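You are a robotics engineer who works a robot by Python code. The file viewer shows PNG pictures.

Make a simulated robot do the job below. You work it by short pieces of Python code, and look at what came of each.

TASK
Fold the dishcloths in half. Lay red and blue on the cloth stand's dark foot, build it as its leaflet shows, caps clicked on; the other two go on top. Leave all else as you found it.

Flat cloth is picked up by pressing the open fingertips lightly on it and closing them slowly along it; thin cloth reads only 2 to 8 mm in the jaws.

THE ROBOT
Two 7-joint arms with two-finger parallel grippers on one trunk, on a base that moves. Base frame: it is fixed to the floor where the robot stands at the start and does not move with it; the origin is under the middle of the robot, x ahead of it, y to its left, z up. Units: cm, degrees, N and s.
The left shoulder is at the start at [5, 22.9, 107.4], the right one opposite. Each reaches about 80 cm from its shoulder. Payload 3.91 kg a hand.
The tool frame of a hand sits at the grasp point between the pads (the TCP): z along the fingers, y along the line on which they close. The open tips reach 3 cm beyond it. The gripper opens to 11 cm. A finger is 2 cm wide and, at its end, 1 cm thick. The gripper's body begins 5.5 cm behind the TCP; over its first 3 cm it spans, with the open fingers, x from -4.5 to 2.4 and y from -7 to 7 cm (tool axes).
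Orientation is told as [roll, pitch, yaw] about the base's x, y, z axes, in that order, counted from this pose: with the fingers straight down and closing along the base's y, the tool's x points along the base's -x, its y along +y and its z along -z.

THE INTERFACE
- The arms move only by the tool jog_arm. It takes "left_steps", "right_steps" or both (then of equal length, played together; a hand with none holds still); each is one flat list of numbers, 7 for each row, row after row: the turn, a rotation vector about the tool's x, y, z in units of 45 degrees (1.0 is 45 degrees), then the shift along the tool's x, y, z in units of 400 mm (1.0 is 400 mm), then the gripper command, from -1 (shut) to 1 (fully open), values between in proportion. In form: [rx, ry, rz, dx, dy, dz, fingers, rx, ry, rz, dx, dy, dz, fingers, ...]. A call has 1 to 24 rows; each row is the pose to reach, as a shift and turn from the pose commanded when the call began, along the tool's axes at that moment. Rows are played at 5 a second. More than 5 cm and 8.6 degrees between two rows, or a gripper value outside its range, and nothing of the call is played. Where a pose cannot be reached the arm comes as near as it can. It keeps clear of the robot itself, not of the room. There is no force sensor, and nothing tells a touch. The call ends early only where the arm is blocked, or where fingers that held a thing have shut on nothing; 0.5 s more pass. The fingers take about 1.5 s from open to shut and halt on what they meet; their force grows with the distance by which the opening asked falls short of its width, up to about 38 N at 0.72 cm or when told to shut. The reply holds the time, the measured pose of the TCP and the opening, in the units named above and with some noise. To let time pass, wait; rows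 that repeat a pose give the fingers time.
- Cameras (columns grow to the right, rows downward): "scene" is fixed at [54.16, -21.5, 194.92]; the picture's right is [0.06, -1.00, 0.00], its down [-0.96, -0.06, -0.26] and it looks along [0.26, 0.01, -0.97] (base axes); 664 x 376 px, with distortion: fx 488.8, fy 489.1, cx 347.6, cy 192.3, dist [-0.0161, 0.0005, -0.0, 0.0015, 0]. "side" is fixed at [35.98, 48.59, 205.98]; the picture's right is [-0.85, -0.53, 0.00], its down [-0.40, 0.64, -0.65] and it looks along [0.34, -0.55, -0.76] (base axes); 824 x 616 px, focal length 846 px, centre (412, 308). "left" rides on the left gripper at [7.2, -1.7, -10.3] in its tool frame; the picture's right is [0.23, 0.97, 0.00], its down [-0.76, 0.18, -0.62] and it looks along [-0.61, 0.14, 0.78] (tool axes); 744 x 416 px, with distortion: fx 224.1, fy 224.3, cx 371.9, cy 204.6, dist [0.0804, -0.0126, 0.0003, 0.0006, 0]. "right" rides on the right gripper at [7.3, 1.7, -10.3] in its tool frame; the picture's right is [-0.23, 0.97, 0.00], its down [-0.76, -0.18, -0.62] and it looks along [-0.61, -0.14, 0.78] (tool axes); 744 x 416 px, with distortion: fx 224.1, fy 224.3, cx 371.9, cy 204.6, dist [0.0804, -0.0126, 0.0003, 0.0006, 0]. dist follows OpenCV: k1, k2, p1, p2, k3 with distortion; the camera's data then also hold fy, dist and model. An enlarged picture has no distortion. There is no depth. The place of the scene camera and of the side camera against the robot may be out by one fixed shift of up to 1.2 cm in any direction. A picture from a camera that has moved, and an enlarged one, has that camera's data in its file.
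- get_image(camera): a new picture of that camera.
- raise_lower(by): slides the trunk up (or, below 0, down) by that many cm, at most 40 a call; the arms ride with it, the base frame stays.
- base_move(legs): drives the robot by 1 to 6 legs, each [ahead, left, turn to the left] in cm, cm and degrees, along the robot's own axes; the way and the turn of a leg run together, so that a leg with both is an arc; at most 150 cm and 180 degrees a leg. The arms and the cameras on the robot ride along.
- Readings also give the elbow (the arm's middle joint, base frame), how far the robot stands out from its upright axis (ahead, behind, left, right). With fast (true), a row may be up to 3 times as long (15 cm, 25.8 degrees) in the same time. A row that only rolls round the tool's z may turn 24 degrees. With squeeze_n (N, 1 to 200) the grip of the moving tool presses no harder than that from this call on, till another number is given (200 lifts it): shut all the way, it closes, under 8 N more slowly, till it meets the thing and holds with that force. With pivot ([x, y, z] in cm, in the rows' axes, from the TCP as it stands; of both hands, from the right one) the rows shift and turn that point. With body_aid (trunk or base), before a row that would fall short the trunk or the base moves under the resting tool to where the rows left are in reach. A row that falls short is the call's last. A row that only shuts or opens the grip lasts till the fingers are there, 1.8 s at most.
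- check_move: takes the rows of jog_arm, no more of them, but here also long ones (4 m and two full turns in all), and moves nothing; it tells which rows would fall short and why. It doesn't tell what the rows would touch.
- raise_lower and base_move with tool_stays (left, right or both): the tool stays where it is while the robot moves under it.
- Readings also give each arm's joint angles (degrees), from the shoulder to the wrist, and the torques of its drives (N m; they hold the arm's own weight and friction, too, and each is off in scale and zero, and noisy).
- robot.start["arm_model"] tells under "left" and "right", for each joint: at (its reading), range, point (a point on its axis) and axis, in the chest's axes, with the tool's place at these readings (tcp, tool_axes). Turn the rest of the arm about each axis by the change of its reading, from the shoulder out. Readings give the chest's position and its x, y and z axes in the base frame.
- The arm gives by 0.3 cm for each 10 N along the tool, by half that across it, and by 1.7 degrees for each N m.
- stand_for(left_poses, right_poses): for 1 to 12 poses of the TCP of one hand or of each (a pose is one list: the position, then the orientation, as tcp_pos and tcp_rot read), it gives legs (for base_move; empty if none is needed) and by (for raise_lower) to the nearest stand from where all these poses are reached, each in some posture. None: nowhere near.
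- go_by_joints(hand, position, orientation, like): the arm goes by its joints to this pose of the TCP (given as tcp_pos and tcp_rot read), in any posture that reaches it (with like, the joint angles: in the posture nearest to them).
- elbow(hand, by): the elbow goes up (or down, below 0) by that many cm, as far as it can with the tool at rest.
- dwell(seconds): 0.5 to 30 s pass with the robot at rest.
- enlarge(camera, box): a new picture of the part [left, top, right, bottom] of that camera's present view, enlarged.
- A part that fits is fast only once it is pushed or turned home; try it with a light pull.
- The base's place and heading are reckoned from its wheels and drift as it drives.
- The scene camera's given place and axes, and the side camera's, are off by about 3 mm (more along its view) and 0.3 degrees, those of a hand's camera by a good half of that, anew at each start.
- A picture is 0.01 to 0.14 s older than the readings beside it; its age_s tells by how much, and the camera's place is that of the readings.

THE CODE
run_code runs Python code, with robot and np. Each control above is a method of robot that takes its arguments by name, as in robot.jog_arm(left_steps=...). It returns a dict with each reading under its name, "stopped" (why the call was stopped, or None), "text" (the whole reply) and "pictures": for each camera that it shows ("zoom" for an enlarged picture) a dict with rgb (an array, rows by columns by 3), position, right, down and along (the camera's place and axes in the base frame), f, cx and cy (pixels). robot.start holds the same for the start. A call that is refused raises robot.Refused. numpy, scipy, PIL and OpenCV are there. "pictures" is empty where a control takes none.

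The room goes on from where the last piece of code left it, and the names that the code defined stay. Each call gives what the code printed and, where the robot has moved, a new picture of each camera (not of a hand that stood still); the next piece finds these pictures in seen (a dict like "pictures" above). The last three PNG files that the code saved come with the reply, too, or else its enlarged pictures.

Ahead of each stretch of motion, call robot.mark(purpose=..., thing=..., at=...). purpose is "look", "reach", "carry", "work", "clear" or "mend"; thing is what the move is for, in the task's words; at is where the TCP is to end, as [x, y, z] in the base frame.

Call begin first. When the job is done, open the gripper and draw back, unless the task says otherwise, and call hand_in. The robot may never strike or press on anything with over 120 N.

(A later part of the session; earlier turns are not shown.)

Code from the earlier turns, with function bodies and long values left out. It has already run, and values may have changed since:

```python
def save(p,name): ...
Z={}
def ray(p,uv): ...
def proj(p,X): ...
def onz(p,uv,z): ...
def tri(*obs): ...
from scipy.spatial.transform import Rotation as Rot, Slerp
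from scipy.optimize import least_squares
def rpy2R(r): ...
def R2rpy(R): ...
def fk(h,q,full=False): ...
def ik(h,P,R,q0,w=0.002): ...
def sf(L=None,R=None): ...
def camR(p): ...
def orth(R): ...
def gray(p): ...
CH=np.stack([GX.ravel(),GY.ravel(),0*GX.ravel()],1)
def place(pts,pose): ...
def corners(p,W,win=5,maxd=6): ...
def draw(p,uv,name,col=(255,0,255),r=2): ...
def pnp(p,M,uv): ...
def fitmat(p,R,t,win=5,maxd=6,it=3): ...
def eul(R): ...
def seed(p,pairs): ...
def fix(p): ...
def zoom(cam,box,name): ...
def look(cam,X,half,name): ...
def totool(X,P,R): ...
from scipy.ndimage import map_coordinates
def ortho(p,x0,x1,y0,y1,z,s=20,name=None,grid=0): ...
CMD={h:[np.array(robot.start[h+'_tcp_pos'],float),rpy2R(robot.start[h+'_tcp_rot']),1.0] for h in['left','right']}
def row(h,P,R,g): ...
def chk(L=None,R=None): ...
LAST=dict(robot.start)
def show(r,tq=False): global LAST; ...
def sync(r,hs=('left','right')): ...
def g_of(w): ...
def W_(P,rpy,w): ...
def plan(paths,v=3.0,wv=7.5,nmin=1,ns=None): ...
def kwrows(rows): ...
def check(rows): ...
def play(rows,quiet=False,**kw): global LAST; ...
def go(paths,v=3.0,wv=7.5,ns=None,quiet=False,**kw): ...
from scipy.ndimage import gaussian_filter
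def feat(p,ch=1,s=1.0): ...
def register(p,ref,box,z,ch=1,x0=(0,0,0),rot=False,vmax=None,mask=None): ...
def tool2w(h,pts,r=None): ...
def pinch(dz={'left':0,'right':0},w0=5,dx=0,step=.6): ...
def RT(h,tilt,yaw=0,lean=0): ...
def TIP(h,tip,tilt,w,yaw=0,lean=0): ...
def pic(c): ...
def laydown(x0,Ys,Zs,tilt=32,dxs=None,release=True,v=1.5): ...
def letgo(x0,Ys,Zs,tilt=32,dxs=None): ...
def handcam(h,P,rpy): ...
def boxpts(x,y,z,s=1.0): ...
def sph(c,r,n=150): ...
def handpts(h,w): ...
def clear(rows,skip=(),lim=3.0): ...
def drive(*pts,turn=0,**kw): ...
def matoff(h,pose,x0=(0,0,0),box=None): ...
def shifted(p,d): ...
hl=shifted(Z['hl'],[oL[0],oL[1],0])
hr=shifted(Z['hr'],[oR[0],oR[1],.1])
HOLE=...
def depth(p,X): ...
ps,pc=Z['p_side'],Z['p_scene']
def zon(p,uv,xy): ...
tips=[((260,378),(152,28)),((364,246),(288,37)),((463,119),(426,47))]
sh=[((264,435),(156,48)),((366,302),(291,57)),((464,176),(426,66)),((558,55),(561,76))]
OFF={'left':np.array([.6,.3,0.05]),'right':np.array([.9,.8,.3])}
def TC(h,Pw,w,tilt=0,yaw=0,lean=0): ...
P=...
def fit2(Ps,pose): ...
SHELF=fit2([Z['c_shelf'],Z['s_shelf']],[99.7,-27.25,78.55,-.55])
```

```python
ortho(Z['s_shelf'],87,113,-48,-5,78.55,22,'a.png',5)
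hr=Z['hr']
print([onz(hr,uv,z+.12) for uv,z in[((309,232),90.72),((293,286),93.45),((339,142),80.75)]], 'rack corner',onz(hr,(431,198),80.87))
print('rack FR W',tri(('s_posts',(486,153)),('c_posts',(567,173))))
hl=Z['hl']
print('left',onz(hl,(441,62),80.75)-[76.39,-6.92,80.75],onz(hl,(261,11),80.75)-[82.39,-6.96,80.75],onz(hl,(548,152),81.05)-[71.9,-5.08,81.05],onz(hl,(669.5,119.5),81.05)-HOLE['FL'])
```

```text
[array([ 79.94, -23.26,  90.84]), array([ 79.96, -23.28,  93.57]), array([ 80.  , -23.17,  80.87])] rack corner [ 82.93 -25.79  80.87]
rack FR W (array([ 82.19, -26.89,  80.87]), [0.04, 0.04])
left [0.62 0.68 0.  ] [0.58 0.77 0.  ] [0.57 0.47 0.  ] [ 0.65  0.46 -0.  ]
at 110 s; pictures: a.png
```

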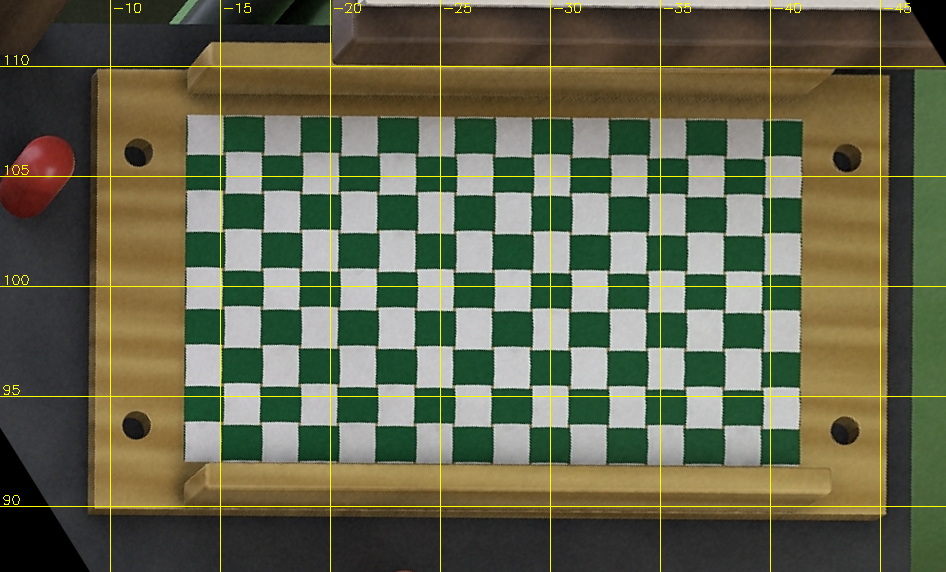

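```python
def grip(ws,n=1,**kw):
    return play({h:[(CMD[h][0],CMD[h][1],g_of(w))]*n for h,w in ws.items()},**kw)
def UP(h,P,w,yaw=0,tilt=0,lean=0): return W_(P,RT(h,tilt,yaw,lean),w)
robot.mark(purpose='reach',thing='post',at=[79.9,-23.25,89.3])
r=go({'right':[UP('right',[79.9,-23.25,89.3],3.6)]},ns=[4],quiet=True)
zoom('right',[300,85,440,190],'pre_r')
r=grip({'right':0})
zoom('right',[300,85,440,190],'post_r');
```

```text
t 112.6 stopped None base [24.37, -16.54, 1.5] chest [24.23, -16.64, 107.63]
  left [77.59, 0.78, 90.91] [0.0, 0.0, 89.9] w 5.02 err [-0.01 -0.02  0.06] elb [55.29, 20.3, 115.32] 
      q [107.4, 28.6, -113.5, 80.0, -72.0, 78.4, -45.2] tq [11.04, -0.83, 3.94, -1.67, 0.17, 0.14, 0.07]
  right [79.89, -23.27, 89.36] [0.0, -0.1, -90.2] w 1.68 err [-0.01 -0.02  0.06] elb [60.19, -45.8, 106.38] 
      q [87.1, 17.1, -83.7, 68.7, -94.6, 94.2, -37.1] tq [16.83, -2.33, 6.27, 1.75, 0.12, -0.09, -0.16]
at 113 s; pictures: scene, right, side, pre_r.png, post_r.png
```

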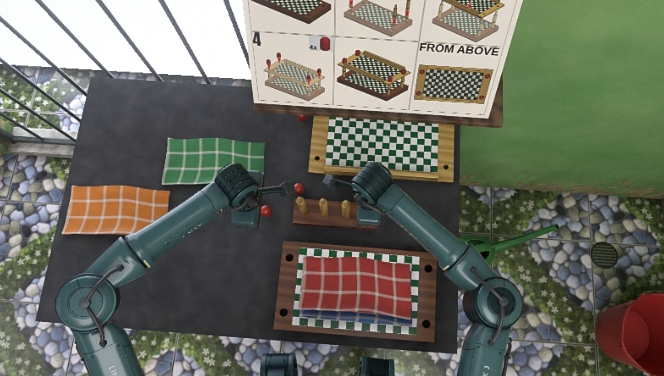

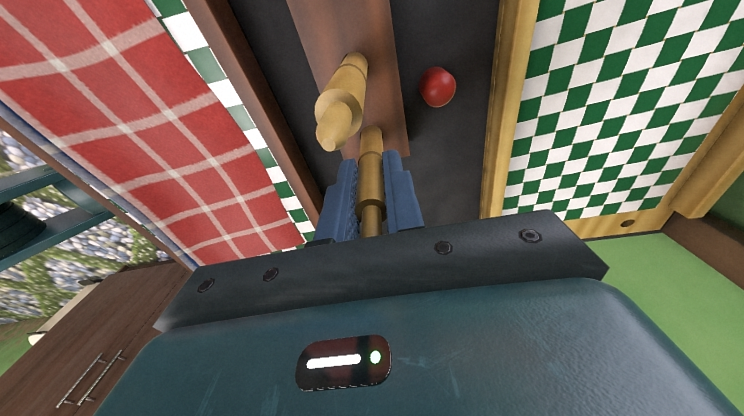

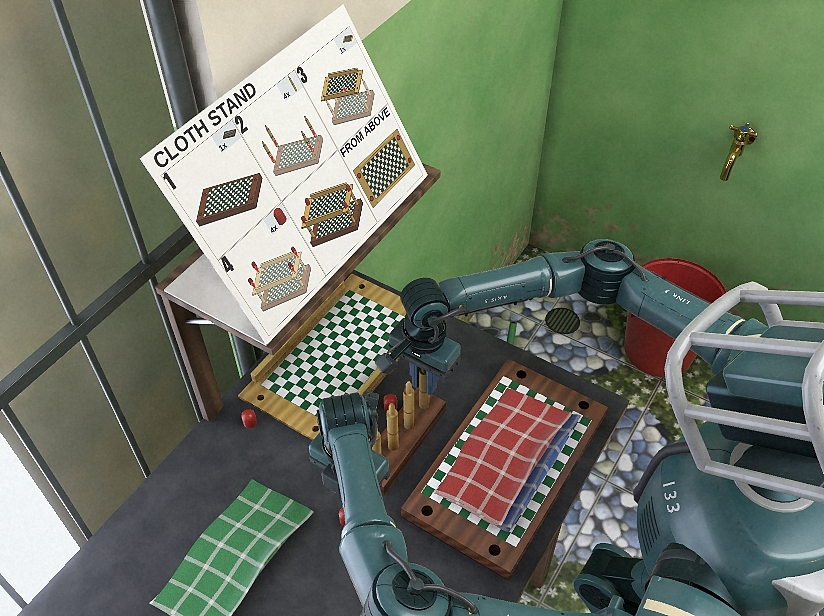

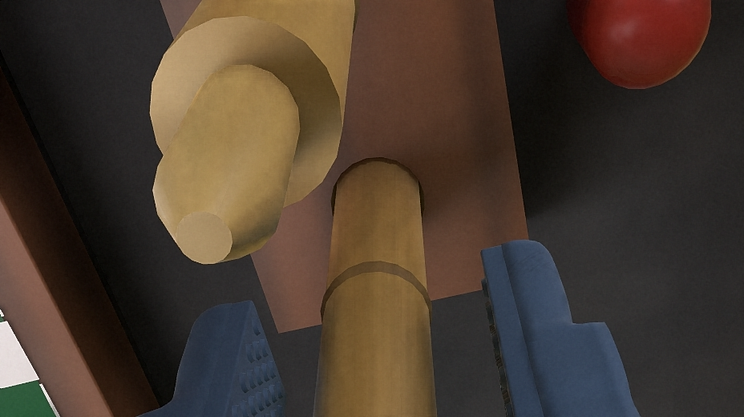

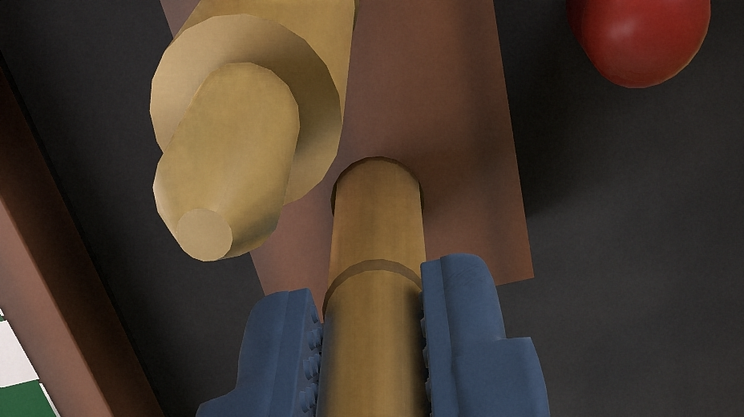

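```python
robot.mark(purpose='carry',thing='post',at=[55.95,-37.9,89.6])
Lh=tuple(CMD['left'])
P={'right':[UP('right',[79.9,-23.25,93.2],0),UP('right',[79.3,-24.6,95.2],0),UP('right',[69,-37,95.8],0),UP('right',[55.95,-38.9,95.3],0)],
   'left':[Lh,Lh,UP('left',[79.4,-2.5,90.7],5),UP('left',[80.0,-4.6,90.5],5)]}
r=go(P,v=[1.3,1.3,3.2,3.0])
zoom('right',[300,60,440,160],'hr');zoom('left',[280,20,480,160],'hl');look('side',[55.3,-39,85],69,'hs');
```

```text
t 116.2 stopped None base [24.37, -16.53, 1.5] chest [24.24, -16.63, 107.58]
  left [79.95, -4.68, 90.55] [0.0, 0.0, 89.9] w 5.02 err [-0.05 -0.08  0.05] elb [57.7, 15.0, 114.39] 
      q [104.4, 18.1, -111.5, 69.1, -70.9, 79.6, -44.9] tq [11.5, -0.46, 3.72, -1.61, 0.12, 0.06, 0.04]
  right [55.93, -38.89, 95.3] [0.1, -0.1, -90.2] w 1.68 err [-0.02  0.01  0.  ] elb [45.3, -66.3, 108.19] 
      q [90.2, 65.2, -74.4, 135.3, -78.7, 101.0, -17.1] tq [7.63, -1.55, 5.49, -0.08, 0.24, 0.05, -0.16]
at 116 s; pictures: scene, right, left, side, hr.png, hl.png, hs.png
```

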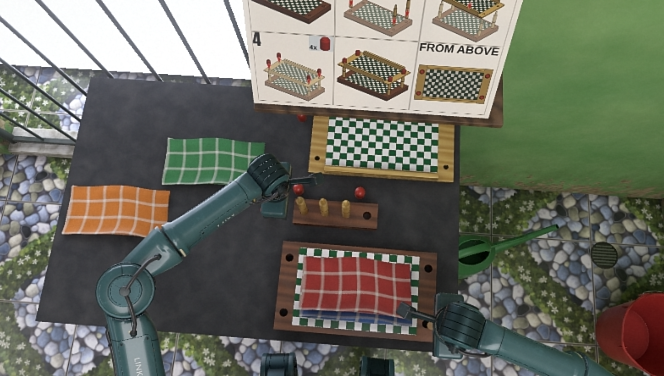

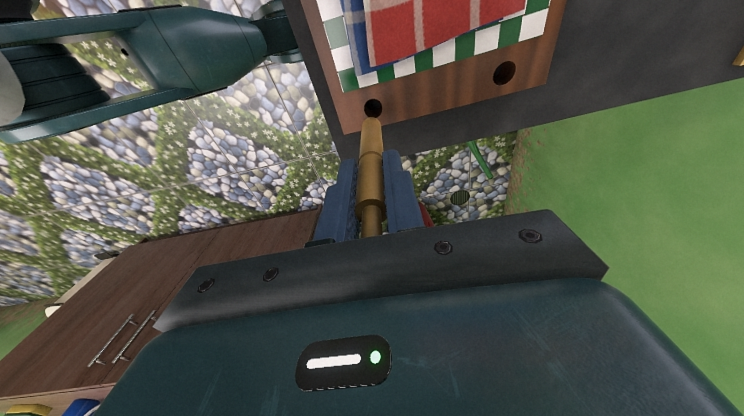

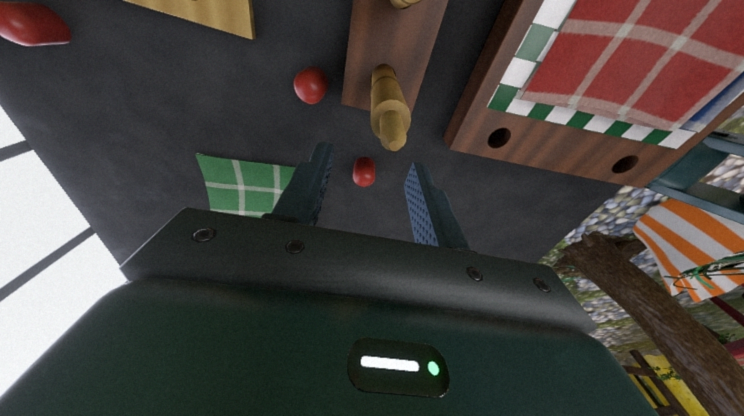

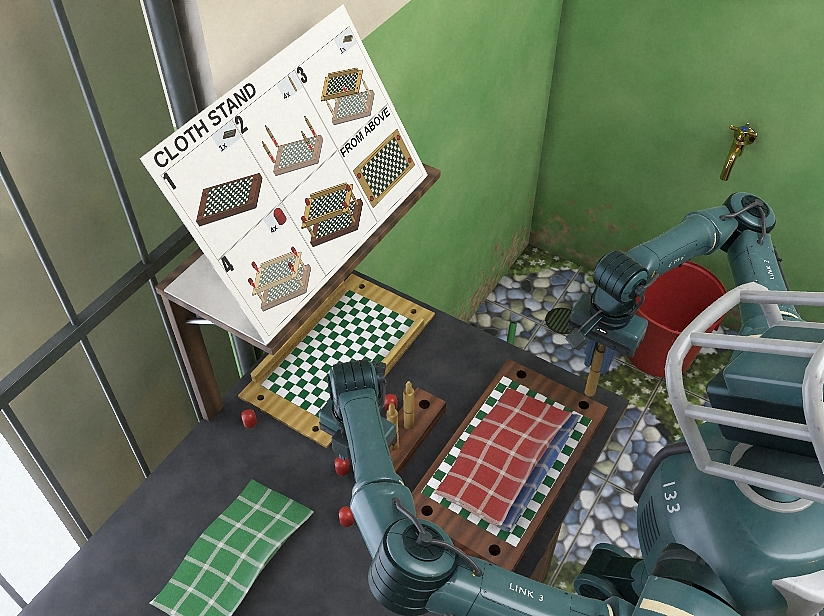

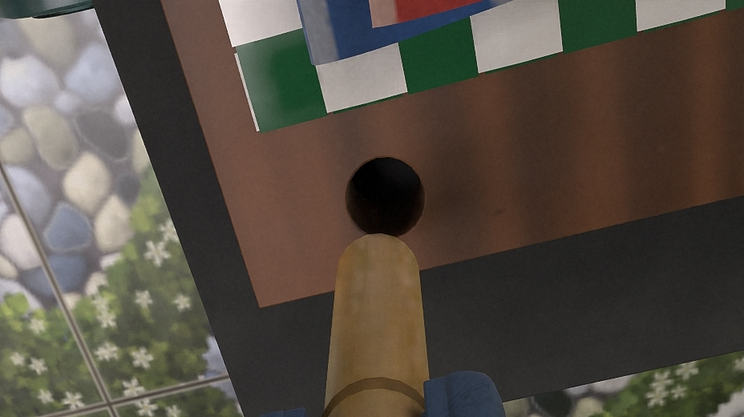

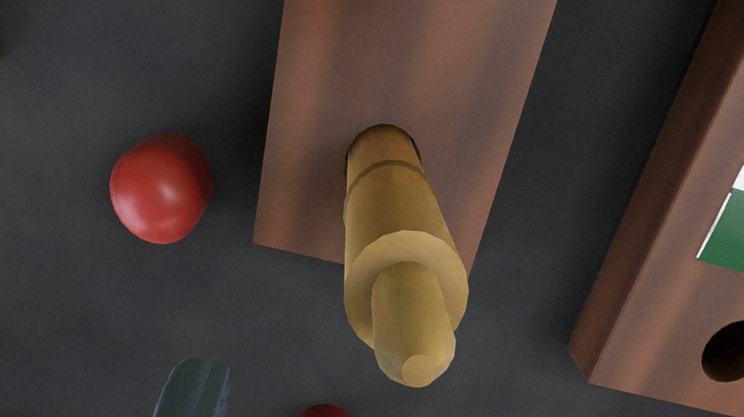

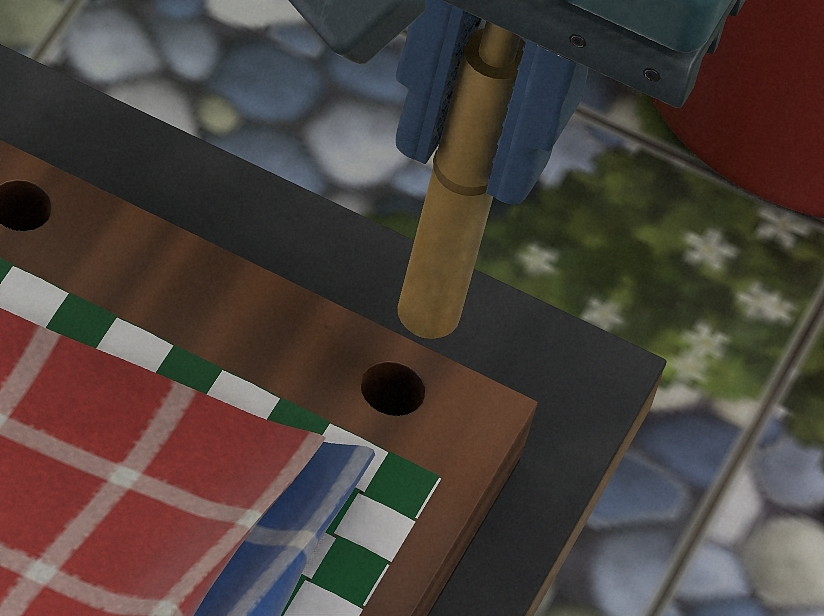

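```python
def edges(p,uv,nrm,rng=5,sig=.8):
    I=gaussian_filter(np.asarray(p['rgb']).astype(float),(sig,sig,0));s=np.arange(-rng-1,rng+1.01,.25)
    Q=uv[:,None,:]+s[None,:,None]*nrm[:,None,:]
    V=np.stack([map_coordinates(I[...,c],[Q[...,1],Q[...,0]],order=1,mode='nearest') for c in range(3)],-1)
    G=np.linalg.norm(V[:,4:]-V[:,:-4],axis=-1);ss=s[2:-2]
    i=np.clip(G.argmax(1),3,len(ss)-4);idx=i[:,None]+np.arange(-3,4);g=np.take_along_axis(G,idx,1);wgt=np.maximum(g-g.min(1,keepdims=True),1e-6)
    off=(wgt*ss[idx]).sum(1)/wgt.sum(1)
    H,Wd=I.shape[:2];ok=(uv[:,0]>rng+2)&(uv[:,0]<Wd-rng-2)&(uv[:,1]>rng+2)&(uv[:,1]<H-rng-2)
    return uv+off[:,None]*nrm,G.max(1)*ok
def fitcurves(views,x0,rngs=(9,4,2.5),prior=None,thr=5,dbg=None):
    """views: list of (picture, fn) with fn(x)-> list of 3D polylines"""
    x=np.array(x0,float)
    def pn(p,curves):
        U=[];N=[]
        for c in curves:
            u=proj(p,c);t=np.gradient(u,axis=0);t/=np.linalg.norm(t,axis=1)[:,None];U.append(u);N.append(np.stack([t[:,1],-t[:,0]],1))
        return np.vstack(U),np.vstack(N)
    for rg in rngs:
        D=[]
        for p,fn in views:
            u,n=pn(p,fn(x));e,g=edges(p,u,n,rg);D.append((e,n,g>thr))
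        def f(x):
            out=[((pn(p,fn(x))[0]-e)*n).sum(1)[ok] for (p,fn),(e,n,ok) in zip(views,D)]
            if prior: out.append(np.atleast_1d(prior(x)))
            return np.concatenate(out)
        s=least_squares(f,x,loss='cauchy',f_scale=max(.4,rg/5));x=s.x
    if dbg:
        for (p,fn),nm in zip(views,dbg):
            if nm: draw(p,pn(p,fn(x))[0],nm,r=1)
    return x,float(np.median(abs(s.fun))),len(s.fun)
def circ(c,r,a0=0,a1=360,n=48,ax=None):
    t=np.radians(np.linspace(a0,a1,n));P=np.stack([np.cos(t),np.sin(t),0*t],1)*r
    if ax is not None: P=P@Rot.from_rotvec(np.cross([0,0,1],ax)).as_matrix().T
    return np.array(c)+P
def postcurves(p,b,ax,r,h0,h1,arc=True):
    ax=np.array(ax)/np.linalg.norm(ax);v=np.array(p['position'])-b;v-=ax*(v@ax);d=np.linalg.norm(v);v/=d;w=np.cross(ax,v);a=np.arccos(r/d)
    hs=np.linspace(h0,h1,24)[:,None]
    out=[b+r*(np.cos(a)*v+s*np.sin(a)*w)+hs*ax for s in(1,-1)]
    if arc:
        t=np.linspace(-a*.95,a*.95,30)[:,None];out.append(b+r*(np.cos(t)*v+np.sin(t)*w))
    return out
# hole size and places from the fixed cameras
for k in HOLE:
    vs=[(Z['c_foot'],lambda x:[circ(x[:3],x[3])])]+([(Z['s_foot'],lambda x:[circ(x[:3],x[3])])] if k!='NL' else [])
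    x,e,n=fitcurves(vs,np.r_[HOLE[k],.94],rngs=(4,2.5),prior=(lambda x:(x[2]-81.08)*100) if k=='NL' else None);print(k,np.round(x,3),e)
    HOLE[k]=x[:3]
z1=zoom('right',[340,30,540,142],'hr2')
def holes(p,keys,off0,rh=.95,**kw):
    x,e,n=fitcurves([(p,lambda x:[circ(HOLE[k]+x[:3]+x[3]*np.pi/180*np.cross([0,0,1],HOLE[k]-HOLE[keys[0]]),rh) for k in keys])],np.r_[off0,0],prior=lambda x:x[3]*1.0,**kw)
    return x,e
off=onz(Z['hr'],(385.5,197.5),81.2)-HOLE['NR'];print(off)
print(holes(z1,['NR','FR'],off,dbg=['a.png']))
print(fitcurves([(Z['hr'],lambda x:[circ(x[:3],.95)])],HOLE['NR']+off))
Pr=np.array(LAST['right_tcp_pos'])
x,e,n=fitcurves([(Z['hr'],lambda x:postcurves(Z['hr'],x[:3],[x[3],x[4],1],.9,.2,6))],np.r_[Pr+[.07,0,-10.5],0,0],dbg=['b.png']);print('post',x[:3]-Pr,np.degrees(x[3:]),e)
```

```text
FL [68.13 -6.93 81.06  0.93] 0.09323689834193441
NL [55.73 -6.76 81.08  0.94] 0.08589136564864126
FR [ 67.67 -39.12  81.08   0.93] 0.09405364942672202
NR [ 55.27 -38.96  81.06   0.94] 0.07915614029823564
[1.06 0.66 0.14]
(array([1.03, 0.61, 0.03, 0.75]), 0.3522582816270783)
(array([ 56.3 , -38.41,  80.87]), 0.27912744362949254, 48)
post [  0.05  -0.05 -10.83] [0.03 0.12] 0.11641085361193652
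at 116 s; pictures: hr2.png, a.png, b.png
```

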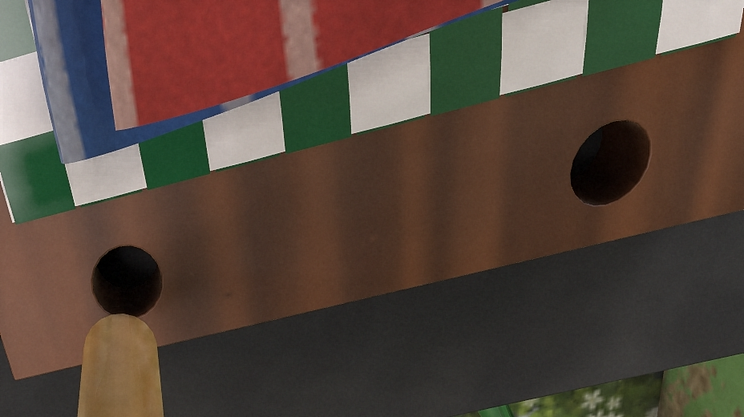

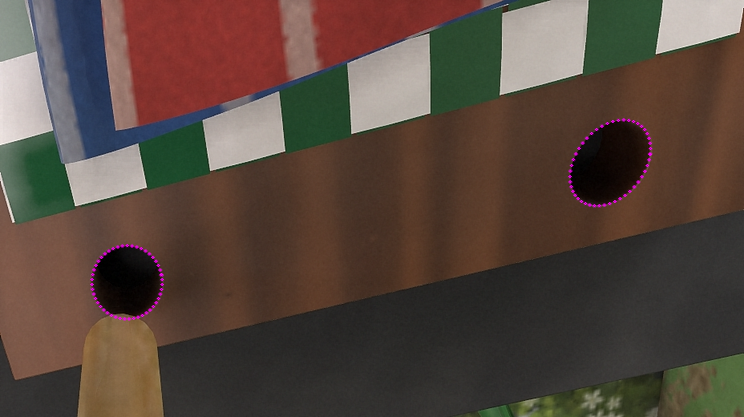

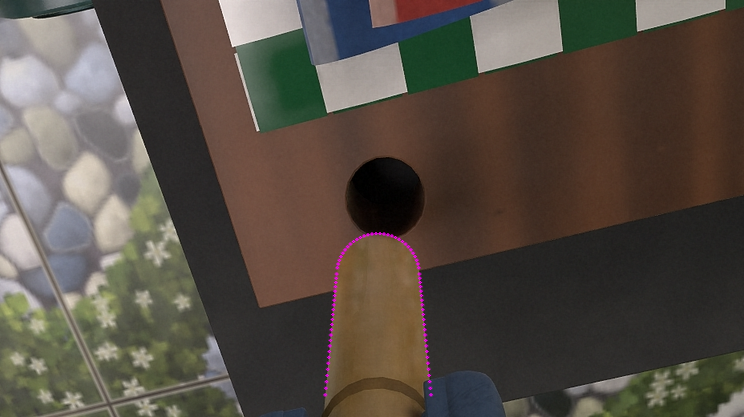

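```python
def inhand(p,h,drop=10.8,dbg=None):
    P=np.array(LAST[h+'_tcp_pos'])
    x,e,n=fitcurves([(p,lambda x:postcurves(p,x[:3],[x[3],x[4],1],.9,.2,5.5))],np.r_[P+[0,0,-drop],0,0],rngs=(14,6,2.5),dbg=[dbg]);return x,e
x,e=inhand(z1,'right');hx,he=holes(z1,['NR','FR'],off,rh=.935)
print('wide: hole-post',HOLE['NR']+hx[:3]-x[:3],hx,he)
x,e=inhand(Z['hr'],'right');hz=HOLE['NR'][2]+hx[2]
hc=fitcurves([(Z['hr'],lambda x:[circ([x[0],x[1],hz],x[2])])],np.r_[(HOLE['NR']+off)[:2],.935])
print('near: hole-post',hc[0][:2]-x[:2],hc)
hs=Z['hs'];xs=fitcurves([(hs,lambda x:postcurves(hs,np.array([x[0],x[1],84.44]),[x[2],x[3],1],.9,.2,5))],[54.95,-39.55,0,0]);hh=fitcurves([(hs,lambda x:[circ([x[0],x[1],81.06],.935)])],HOLE['NR'][:2])
print('side: hole-post',hh[0]-xs[0][:2],hh[0],np.degrees(xs[0][2:]))
hl=Z['hl'];pp=[onz(hl,uv,z) for uv,z in[((405,291),90.72),((419,371),93.45),((384,163),80.75)]];print(pp)
t=np.mean(pp,0)
robot.mark(purpose='reach',thing='post',at=[float(t[0]),float(t[1]),88.95])
r=go({'left':[UP('left',[t[0]-.1,t[1],88.95],3.6)]},ns=[4],quiet=True)
r=grip({'left':0})
zoom('left',[300,85,440,190],'post_l');
```

```text
wide: hole-post [ 0.33  0.61 -3.33] [1.04 0.62 0.04 0.73] 0.2657025530072835
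near: hole-post [0.33 0.59] (array([ 56.31, -38.34,   0.94]), 0.2783926096220928, 48)
side: hole-post [0.29 0.66] [ 55.26 -38.95] [-1.11  5.72]
[array([80.13, -8.88, 90.72]), array([80.15, -8.88, 93.45]), array([80.01, -8.86, 80.75])]
t 118.1 stopped None base [24.37, -16.54, 1.5] chest [24.22, -16.63, 107.53]
  left [79.89, -8.91, 88.96] [0.1, 0.0, 89.8] w 1.68 err [-0.1  -0.04  0.01] elb [58.59, 11.62, 113.7] 
      q [103.0, 11.5, -112.8, 65.4, -69.6, 77.7, -42.5] tq [11.68, 0.08, 3.63, -1.9, 0.16, 0.14, 0.05]
  right [55.98, -38.89, 95.3] [0.1, -0.1, -90.2] w 1.68 err [0.03 0.01 0.  ] elb [45.3, -66.3, 108.2] 
      q [90.3, 65.1, -74.4, 135.1, -78.6, 101.1, -17.2] tq [8.24, -1.53, 5.54, -0.07, 0.09, -0.09, -0.14]
at 118 s; pictures: scene, left, side, post_l.png
```

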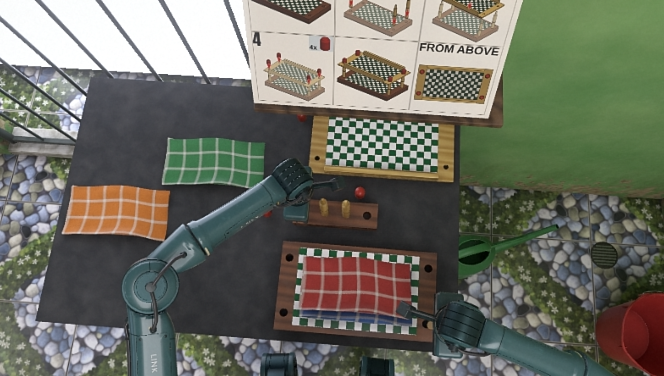

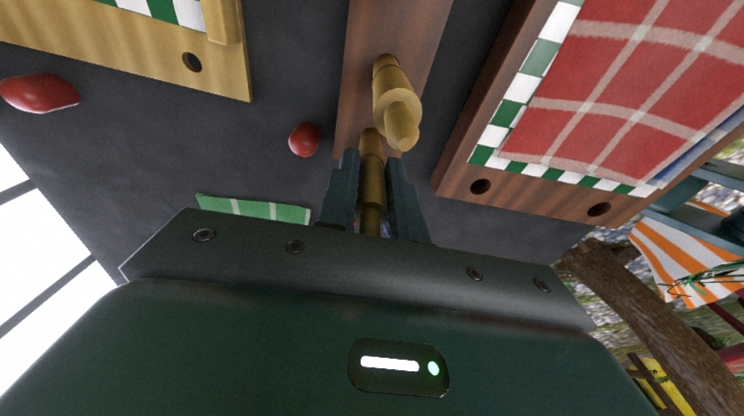

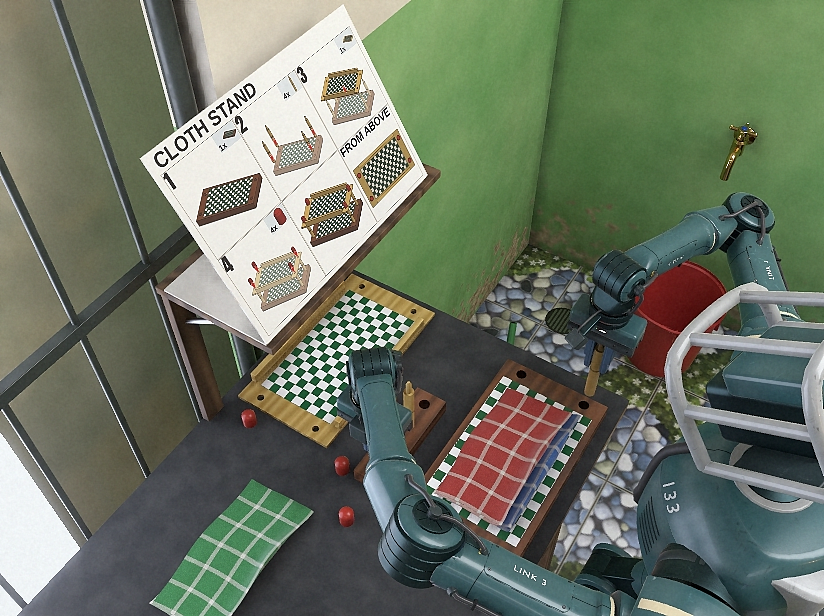

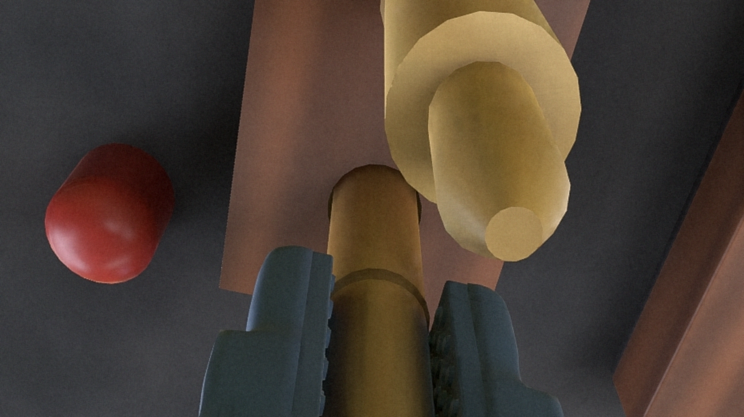

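```python
robot.mark(purpose='carry',thing='post',at=[56.35,-6.5,89.2])
p0=CMD['left'][0]
r=go({'left':[UP('left',p0+[0,0,3.9],0),UP('left',p0+[-.8,.6,5.9],0),UP('left',[69,-6,95.4],0),UP('left',[56.35,-5.6,95.0],0)]},v=[1.3,1.3,3.2,3.0])
def aim(h,key,dbg=False):
    other={'NR':'FR','FR':'NR','NL':'FL','FL':'NL'}[key]
    p=pic(h);P=np.array(LAST[h+'_tcp_pos'])
    a=proj(p,HOLE[key]+HOFF[h]);b=proj(p,HOLE[other]+HOFF[h]);c=proj(p,P+[0,0,-5])
    lo=np.min([a,b,c],0)-[22,18];hi=np.max([a,b,c],0)+[22,8]
    zw=zoom(h,[max(lo[0],0),max(lo[1],0),hi[0],hi[1]],'w_'+h);zn=zoom(h,[a[0]-70,a[1]-35,a[0]+70,a[1]+50],'n_'+h)
    # rough hole centre: darkest blob near the prediction
    u=proj(zn,HOLE[key]+HOFF[h]);g=gaussian_filter(np.asarray(zn['rgb']).astype(float).sum(2),3)
    yy,xx=np.mgrid[:g.shape[0],:g.shape[1]];m=(np.hypot(xx-u[0],yy-u[1])<65);m&=g<np.percentile(g[m],33)
    from scipy.ndimage import label
    lab,n=label(m);k=np.bincount(lab[m]).argmax();m=lab==k
    hz=HOLE[key][2]+HOFF[h][2];c0=onz(zn,(xx[m].mean(),yy[m].mean()),hz)
    hc=fitcurves([(zn,lambda x:[circ([x[0],x[1],hz],.935)])],c0[:2],rngs=(14,6,2.5))[0]
    return zw,zn,np.r_[hc,hz]-HOLE[key]
HOFF={'right':np.array([1.04,.62,.04]),'left':np.array([.6,.3,-.05])}
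zw,zn,off=aim('left','NL');print(off)
hx,he=holes(zw,['NL','FL'],off,rh=.935,dbg=['a.png']);print(hx,he);hz=HOLE['NL'][2]+hx[2]
x,e=inhand(zn,'left',dbg='b.png');print('post',x[:3]-LAST['left_tcp_pos'],np.degrees(x[3:]),e)
hc=fitcurves([(zn,lambda x:[circ([x[0],x[1],hz],x[2])])],np.r_[(HOLE['NL']+off)[:2],.935]);print('hole-post',hc[0][:2]-x[:2],hz-x[2],hc)
look('side',[55.7,-6.8,85],69,'hs');
```

```text
t 121.4 stopped None base [24.37, -16.54, 1.5] chest [24.23, -16.62, 107.63]
  left [56.3, -5.64, 95.04] [-0.2, 0.1, 89.8] w 1.68 err [-0.05 -0.04  0.04] elb [50.97, 23.11, 121.19] 
      q [122.2, 34.8, -109.6, 127.1, -68.9, 74.7, -6.7] tq [7.46, -0.62, 3.46, -2.06, 0.28, 0.23, 0.01]
  right [55.98, -38.9, 95.28] [0.1, -0.1, -90.2] w 1.68 err [ 0.03 -0.   -0.02] elb [45.3, -66.3, 108.2] 
      q [90.2, 65.1, -74.5, 135.2, -78.8, 101.0, -17.2] tq [8.18, -0.86, 5.67, 0.03, 0.1, -0.02, -0.16]
[ 0.69  0.34 -0.05]
[ 0.69  0.35 -0.09  0.74] 0.27760029573702666
post [  0.15   0.15 -11.09] [-0.12 -0.48] 0.1179375278592266
hole-post [-0.04 -0.93] -2.9640482081256465 (array([56.41, -6.41,  0.94]), 0.21047282314703358, 48)
at 121 s; pictures: scene, left, side, a.png, b.png, hs.png
```

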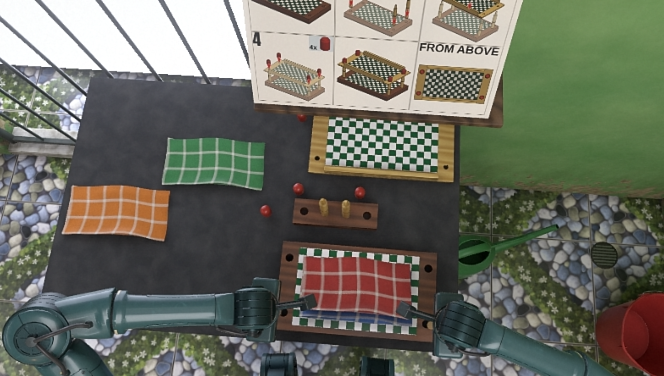

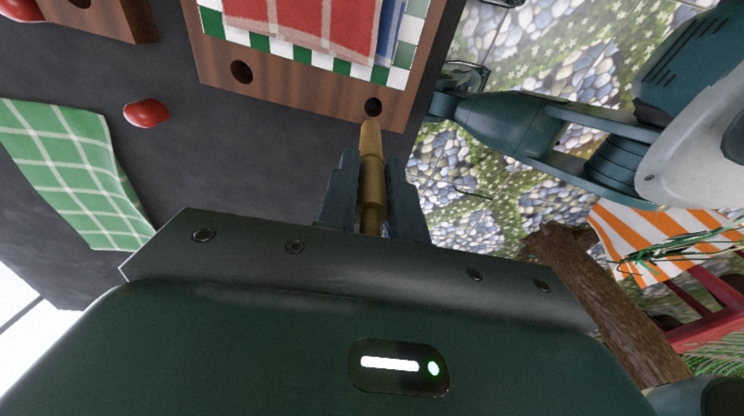

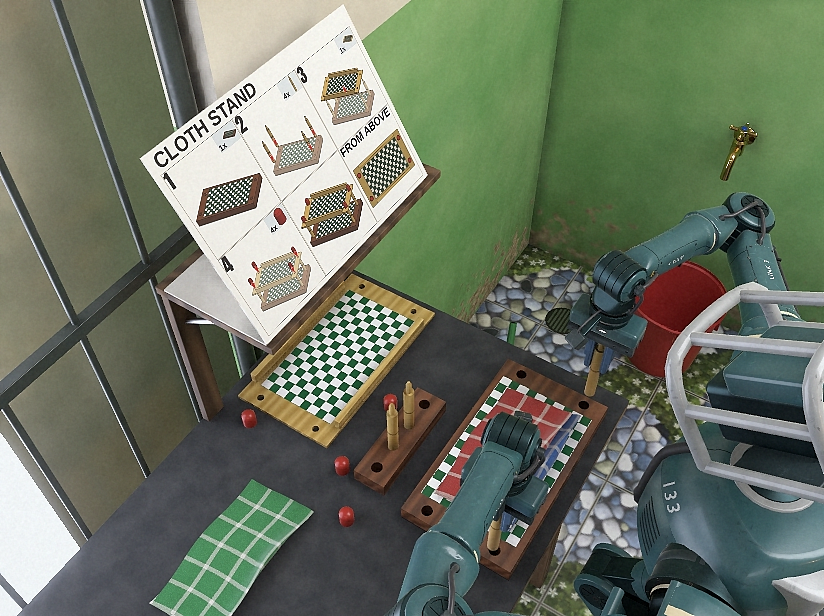

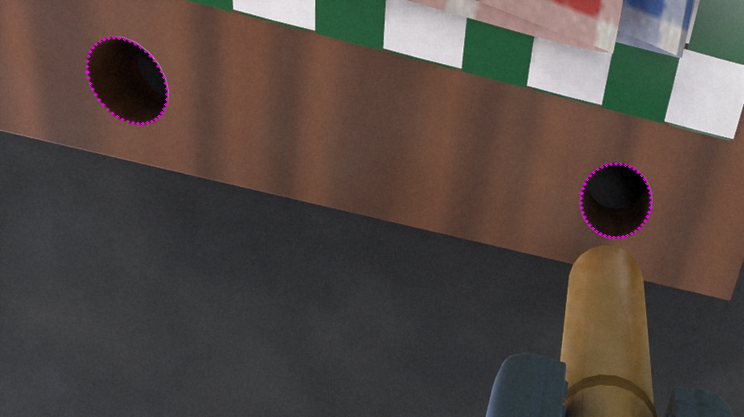

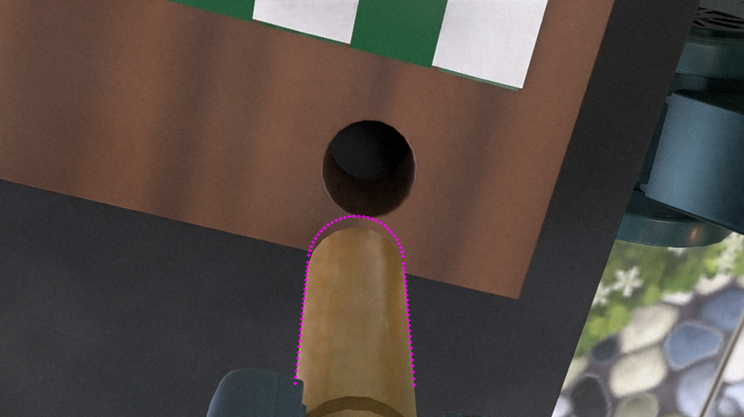

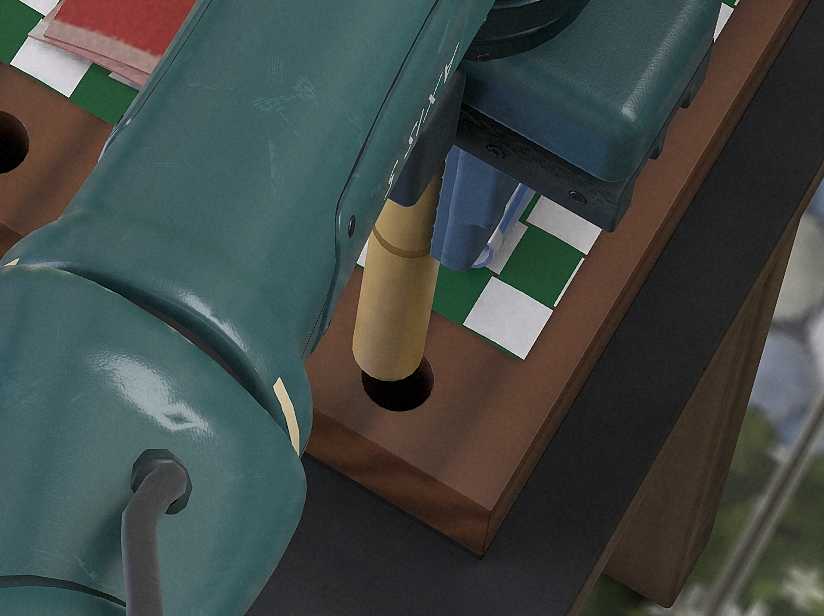

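```python
for i,box in enumerate([[305,70,440,150],[290,60,460,160]]):
    zn=zoom('left',box,'n%d'%i)
    x,e=inhand(zn,'left');hc=fitcurves([(zn,lambda x:[circ([x[0],x[1],hz],x[2])])],np.r_[(HOLE['NL']+off)[:2],.935])
    print('post',x[:3]-LAST['left_tcp_pos'],np.degrees(x[3:]),'hole-post',hc[0][:2]-x[:2],hz-x[2])
x,e=inhand(zw,'left');print('wide',x[:3]-LAST['left_tcp_pos'],np.degrees(x[3:]),HOLE['NL']+hx[:3]-x[:3])
hs=Z['hs'];hh=fitcurves([(hs,lambda x:[circ([x[0],x[1],81.07],.935,90,260)])],HOLE['NL'][:2])
for dz in[2.96,3.2]:
    xs=fitcurves([(hs,lambda x:postcurves(hs,np.array([x[0],x[1],81.07+dz]),[0,0,1],.9,.2,4))],[55.77,-5.85]);print(dz,'side: hole-post',hh[0]-xs[0][:2],hh[0])
```

```text
post [  0.15   0.16 -11.1 ] [-0.14 -0.5 ] hole-post [-0.04 -0.93] -2.947721528348765
post [  0.15   0.14 -10.38] [-0.15 -0.43] hole-post [-0.04 -0.91] -3.6679981849185452
wide [  0.15   0.14 -10.39] [-0.21 -0.24] [-0.04 -0.91 -3.66]
2.96 side: hole-post [-0.11 -0.74] [55.71 -6.75]
3.2 side: hole-post [-0.07 -0.85] [55.71 -6.75]
at 121 s; pictures: n0.png, n1.png
```

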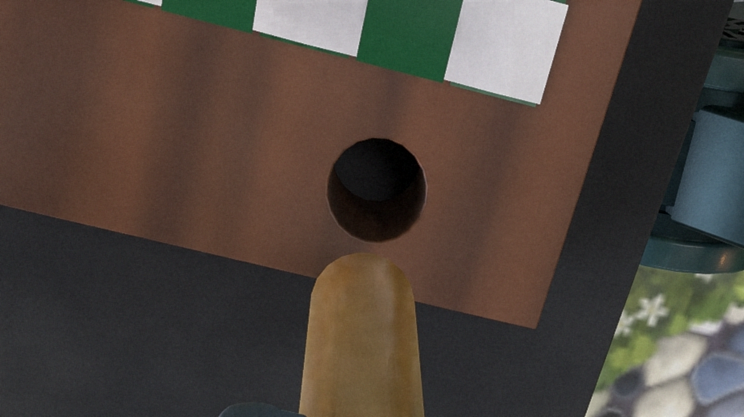

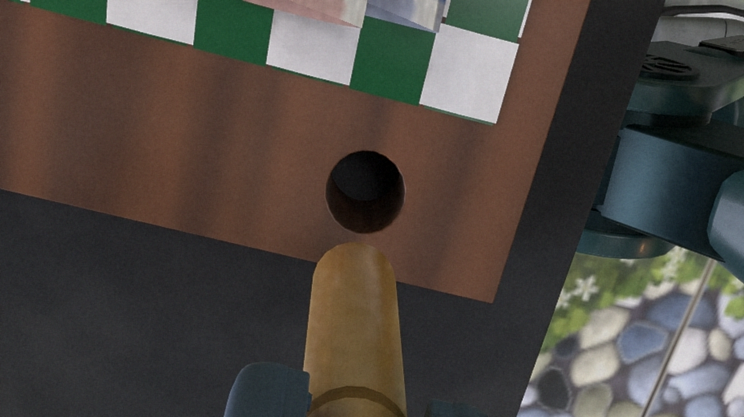

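```python
robot.mark(purpose='carry',thing='posts',at=[56.28,-38.28,89.2])
TG={'right':CMD['right'][0]+[.32,.62,0],'left':CMD['left'][0]+[-.04,-.95,0]}
z0={'right':95.3-3.33,'left':95.0-3.6}   # TCP height at which the post's full width meets the rim
P={h:[UP(h,[*TG[h][:2],z0[h]+1.4],0),UP(h,[*TG[h][:2],z0[h]-.5],0)] for h in TG}
r=go(P,ns=[3,5])
zoom('right',[300,85,440,190],'a');zoom('left',[300,85,440,190],'b');
```

```text
t 123.4 stopped None base [24.37, -16.54, 1.5] chest [24.21, -16.62, 107.67]
  left [56.23, -6.61, 90.96] [-0.2, 0.0, 89.8] w 1.68 err [-0.08 -0.06  0.06] elb [52.8, 21.62, 119.8] 
      q [118.1, 31.4, -113.5, 127.6, -75.3, 69.7, -3.0] tq [7.83, -0.63, 3.32, -1.15, 0.04, 0.05, 0.06]
  right [56.25, -38.27, 91.5] [0.1, -0.1, -90.2] w 1.68 err [-0.02  0.01  0.03] elb [45.61, -66.2, 107.31] 
      q [87.2, 64.6, -80.1, 136.0, -85.7, 96.0, -16.9] tq [8.34, -0.95, 6.01, 0.53, 0.21, -0.09, -0.17]
at 123 s; pictures: scene, right, left, side, a.png, b.png
```

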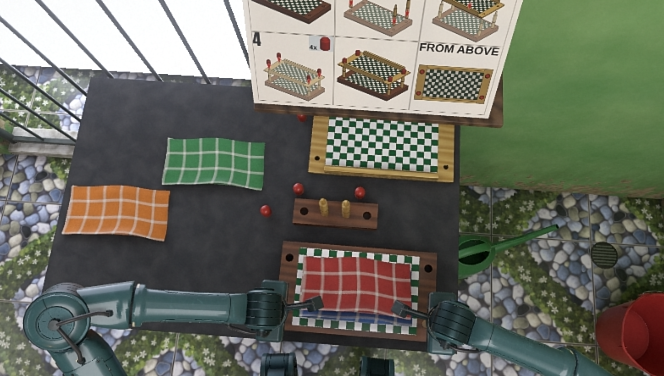

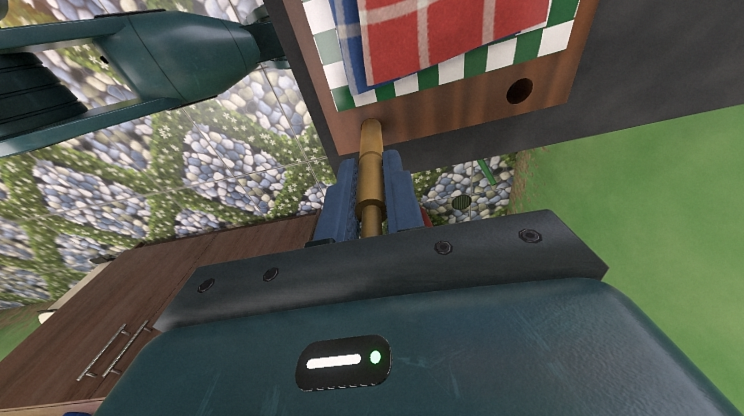

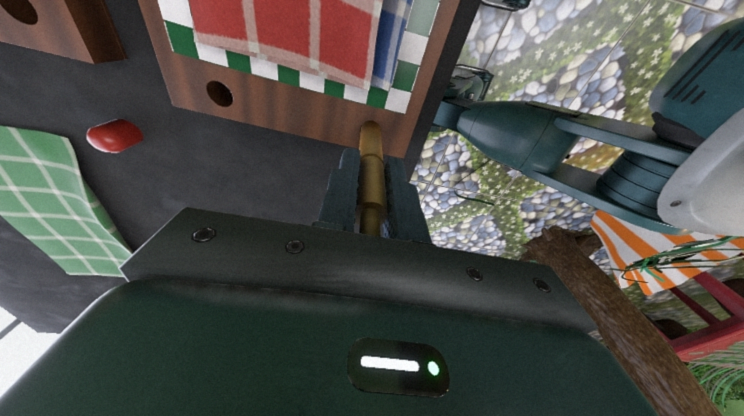

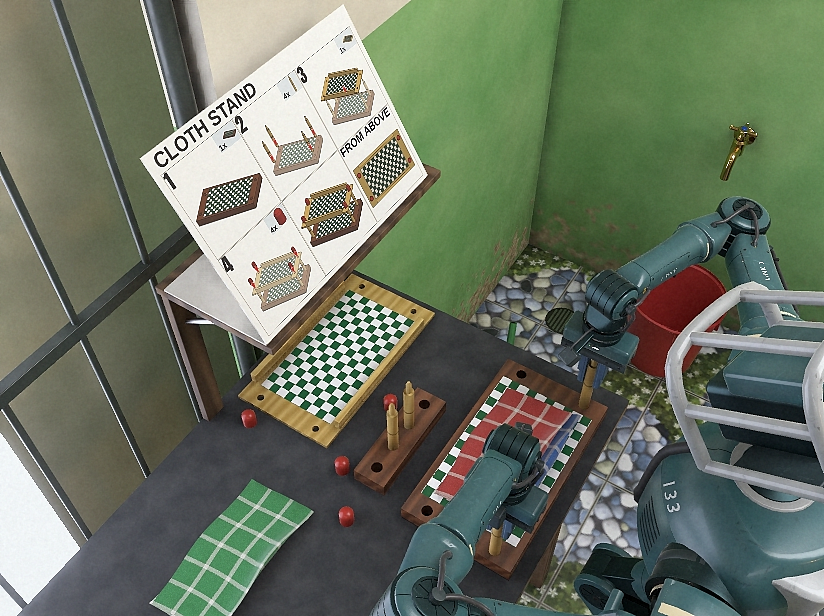

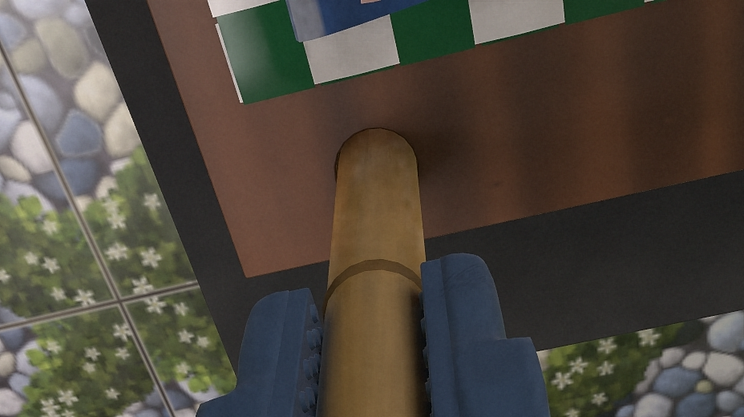

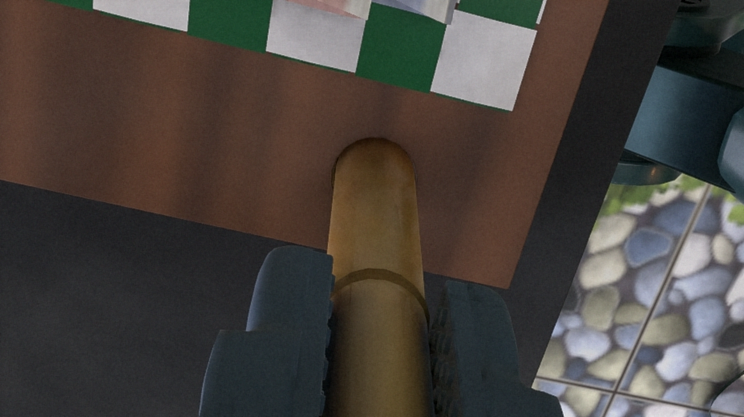

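```python
robot.mark(purpose='work',thing='posts',at=[56.28,-38.28,88.8])
zf={'right':89.25,'left':88.87}
r=go({h:[UP(h,[*TG[h][:2],zf[h]-.45],0)] for h in TG},ns=[6])
zoom('right',[300,85,440,190],'a');zoom('left',[300,85,440,190],'b');
```

```text
t 124.9 stopped None base [24.37, -16.53, 1.5] chest [24.08, -16.6, 107.72]
  left [56.19, -6.65, 89.06] [-0.4, -0.1, 89.8] w 1.68 err [-0.12 -0.1   0.64] elb [53.51, 21.21, 118.88] 
      q [115.6, 30.5, -115.3, 127.7, -79.1, 68.0, -1.5] tq [5.19, -2.15, 0.91, -0.61, 0.01, -0.2, 0.08]
  right [56.19, -38.28, 89.32] [0.4, -0.1, -90.2] w 1.68 err [-0.08 -0.    0.52] elb [45.39, -66.19, 106.39] 
      q [83.8, 64.9, -82.0, 136.3, -90.3, 93.5, -17.2] tq [5.02, -1.0, 3.06, 1.05, 0.0, -0.31, -0.09]
at 125 s; pictures: scene, right, left, side, a.png, b.png
```

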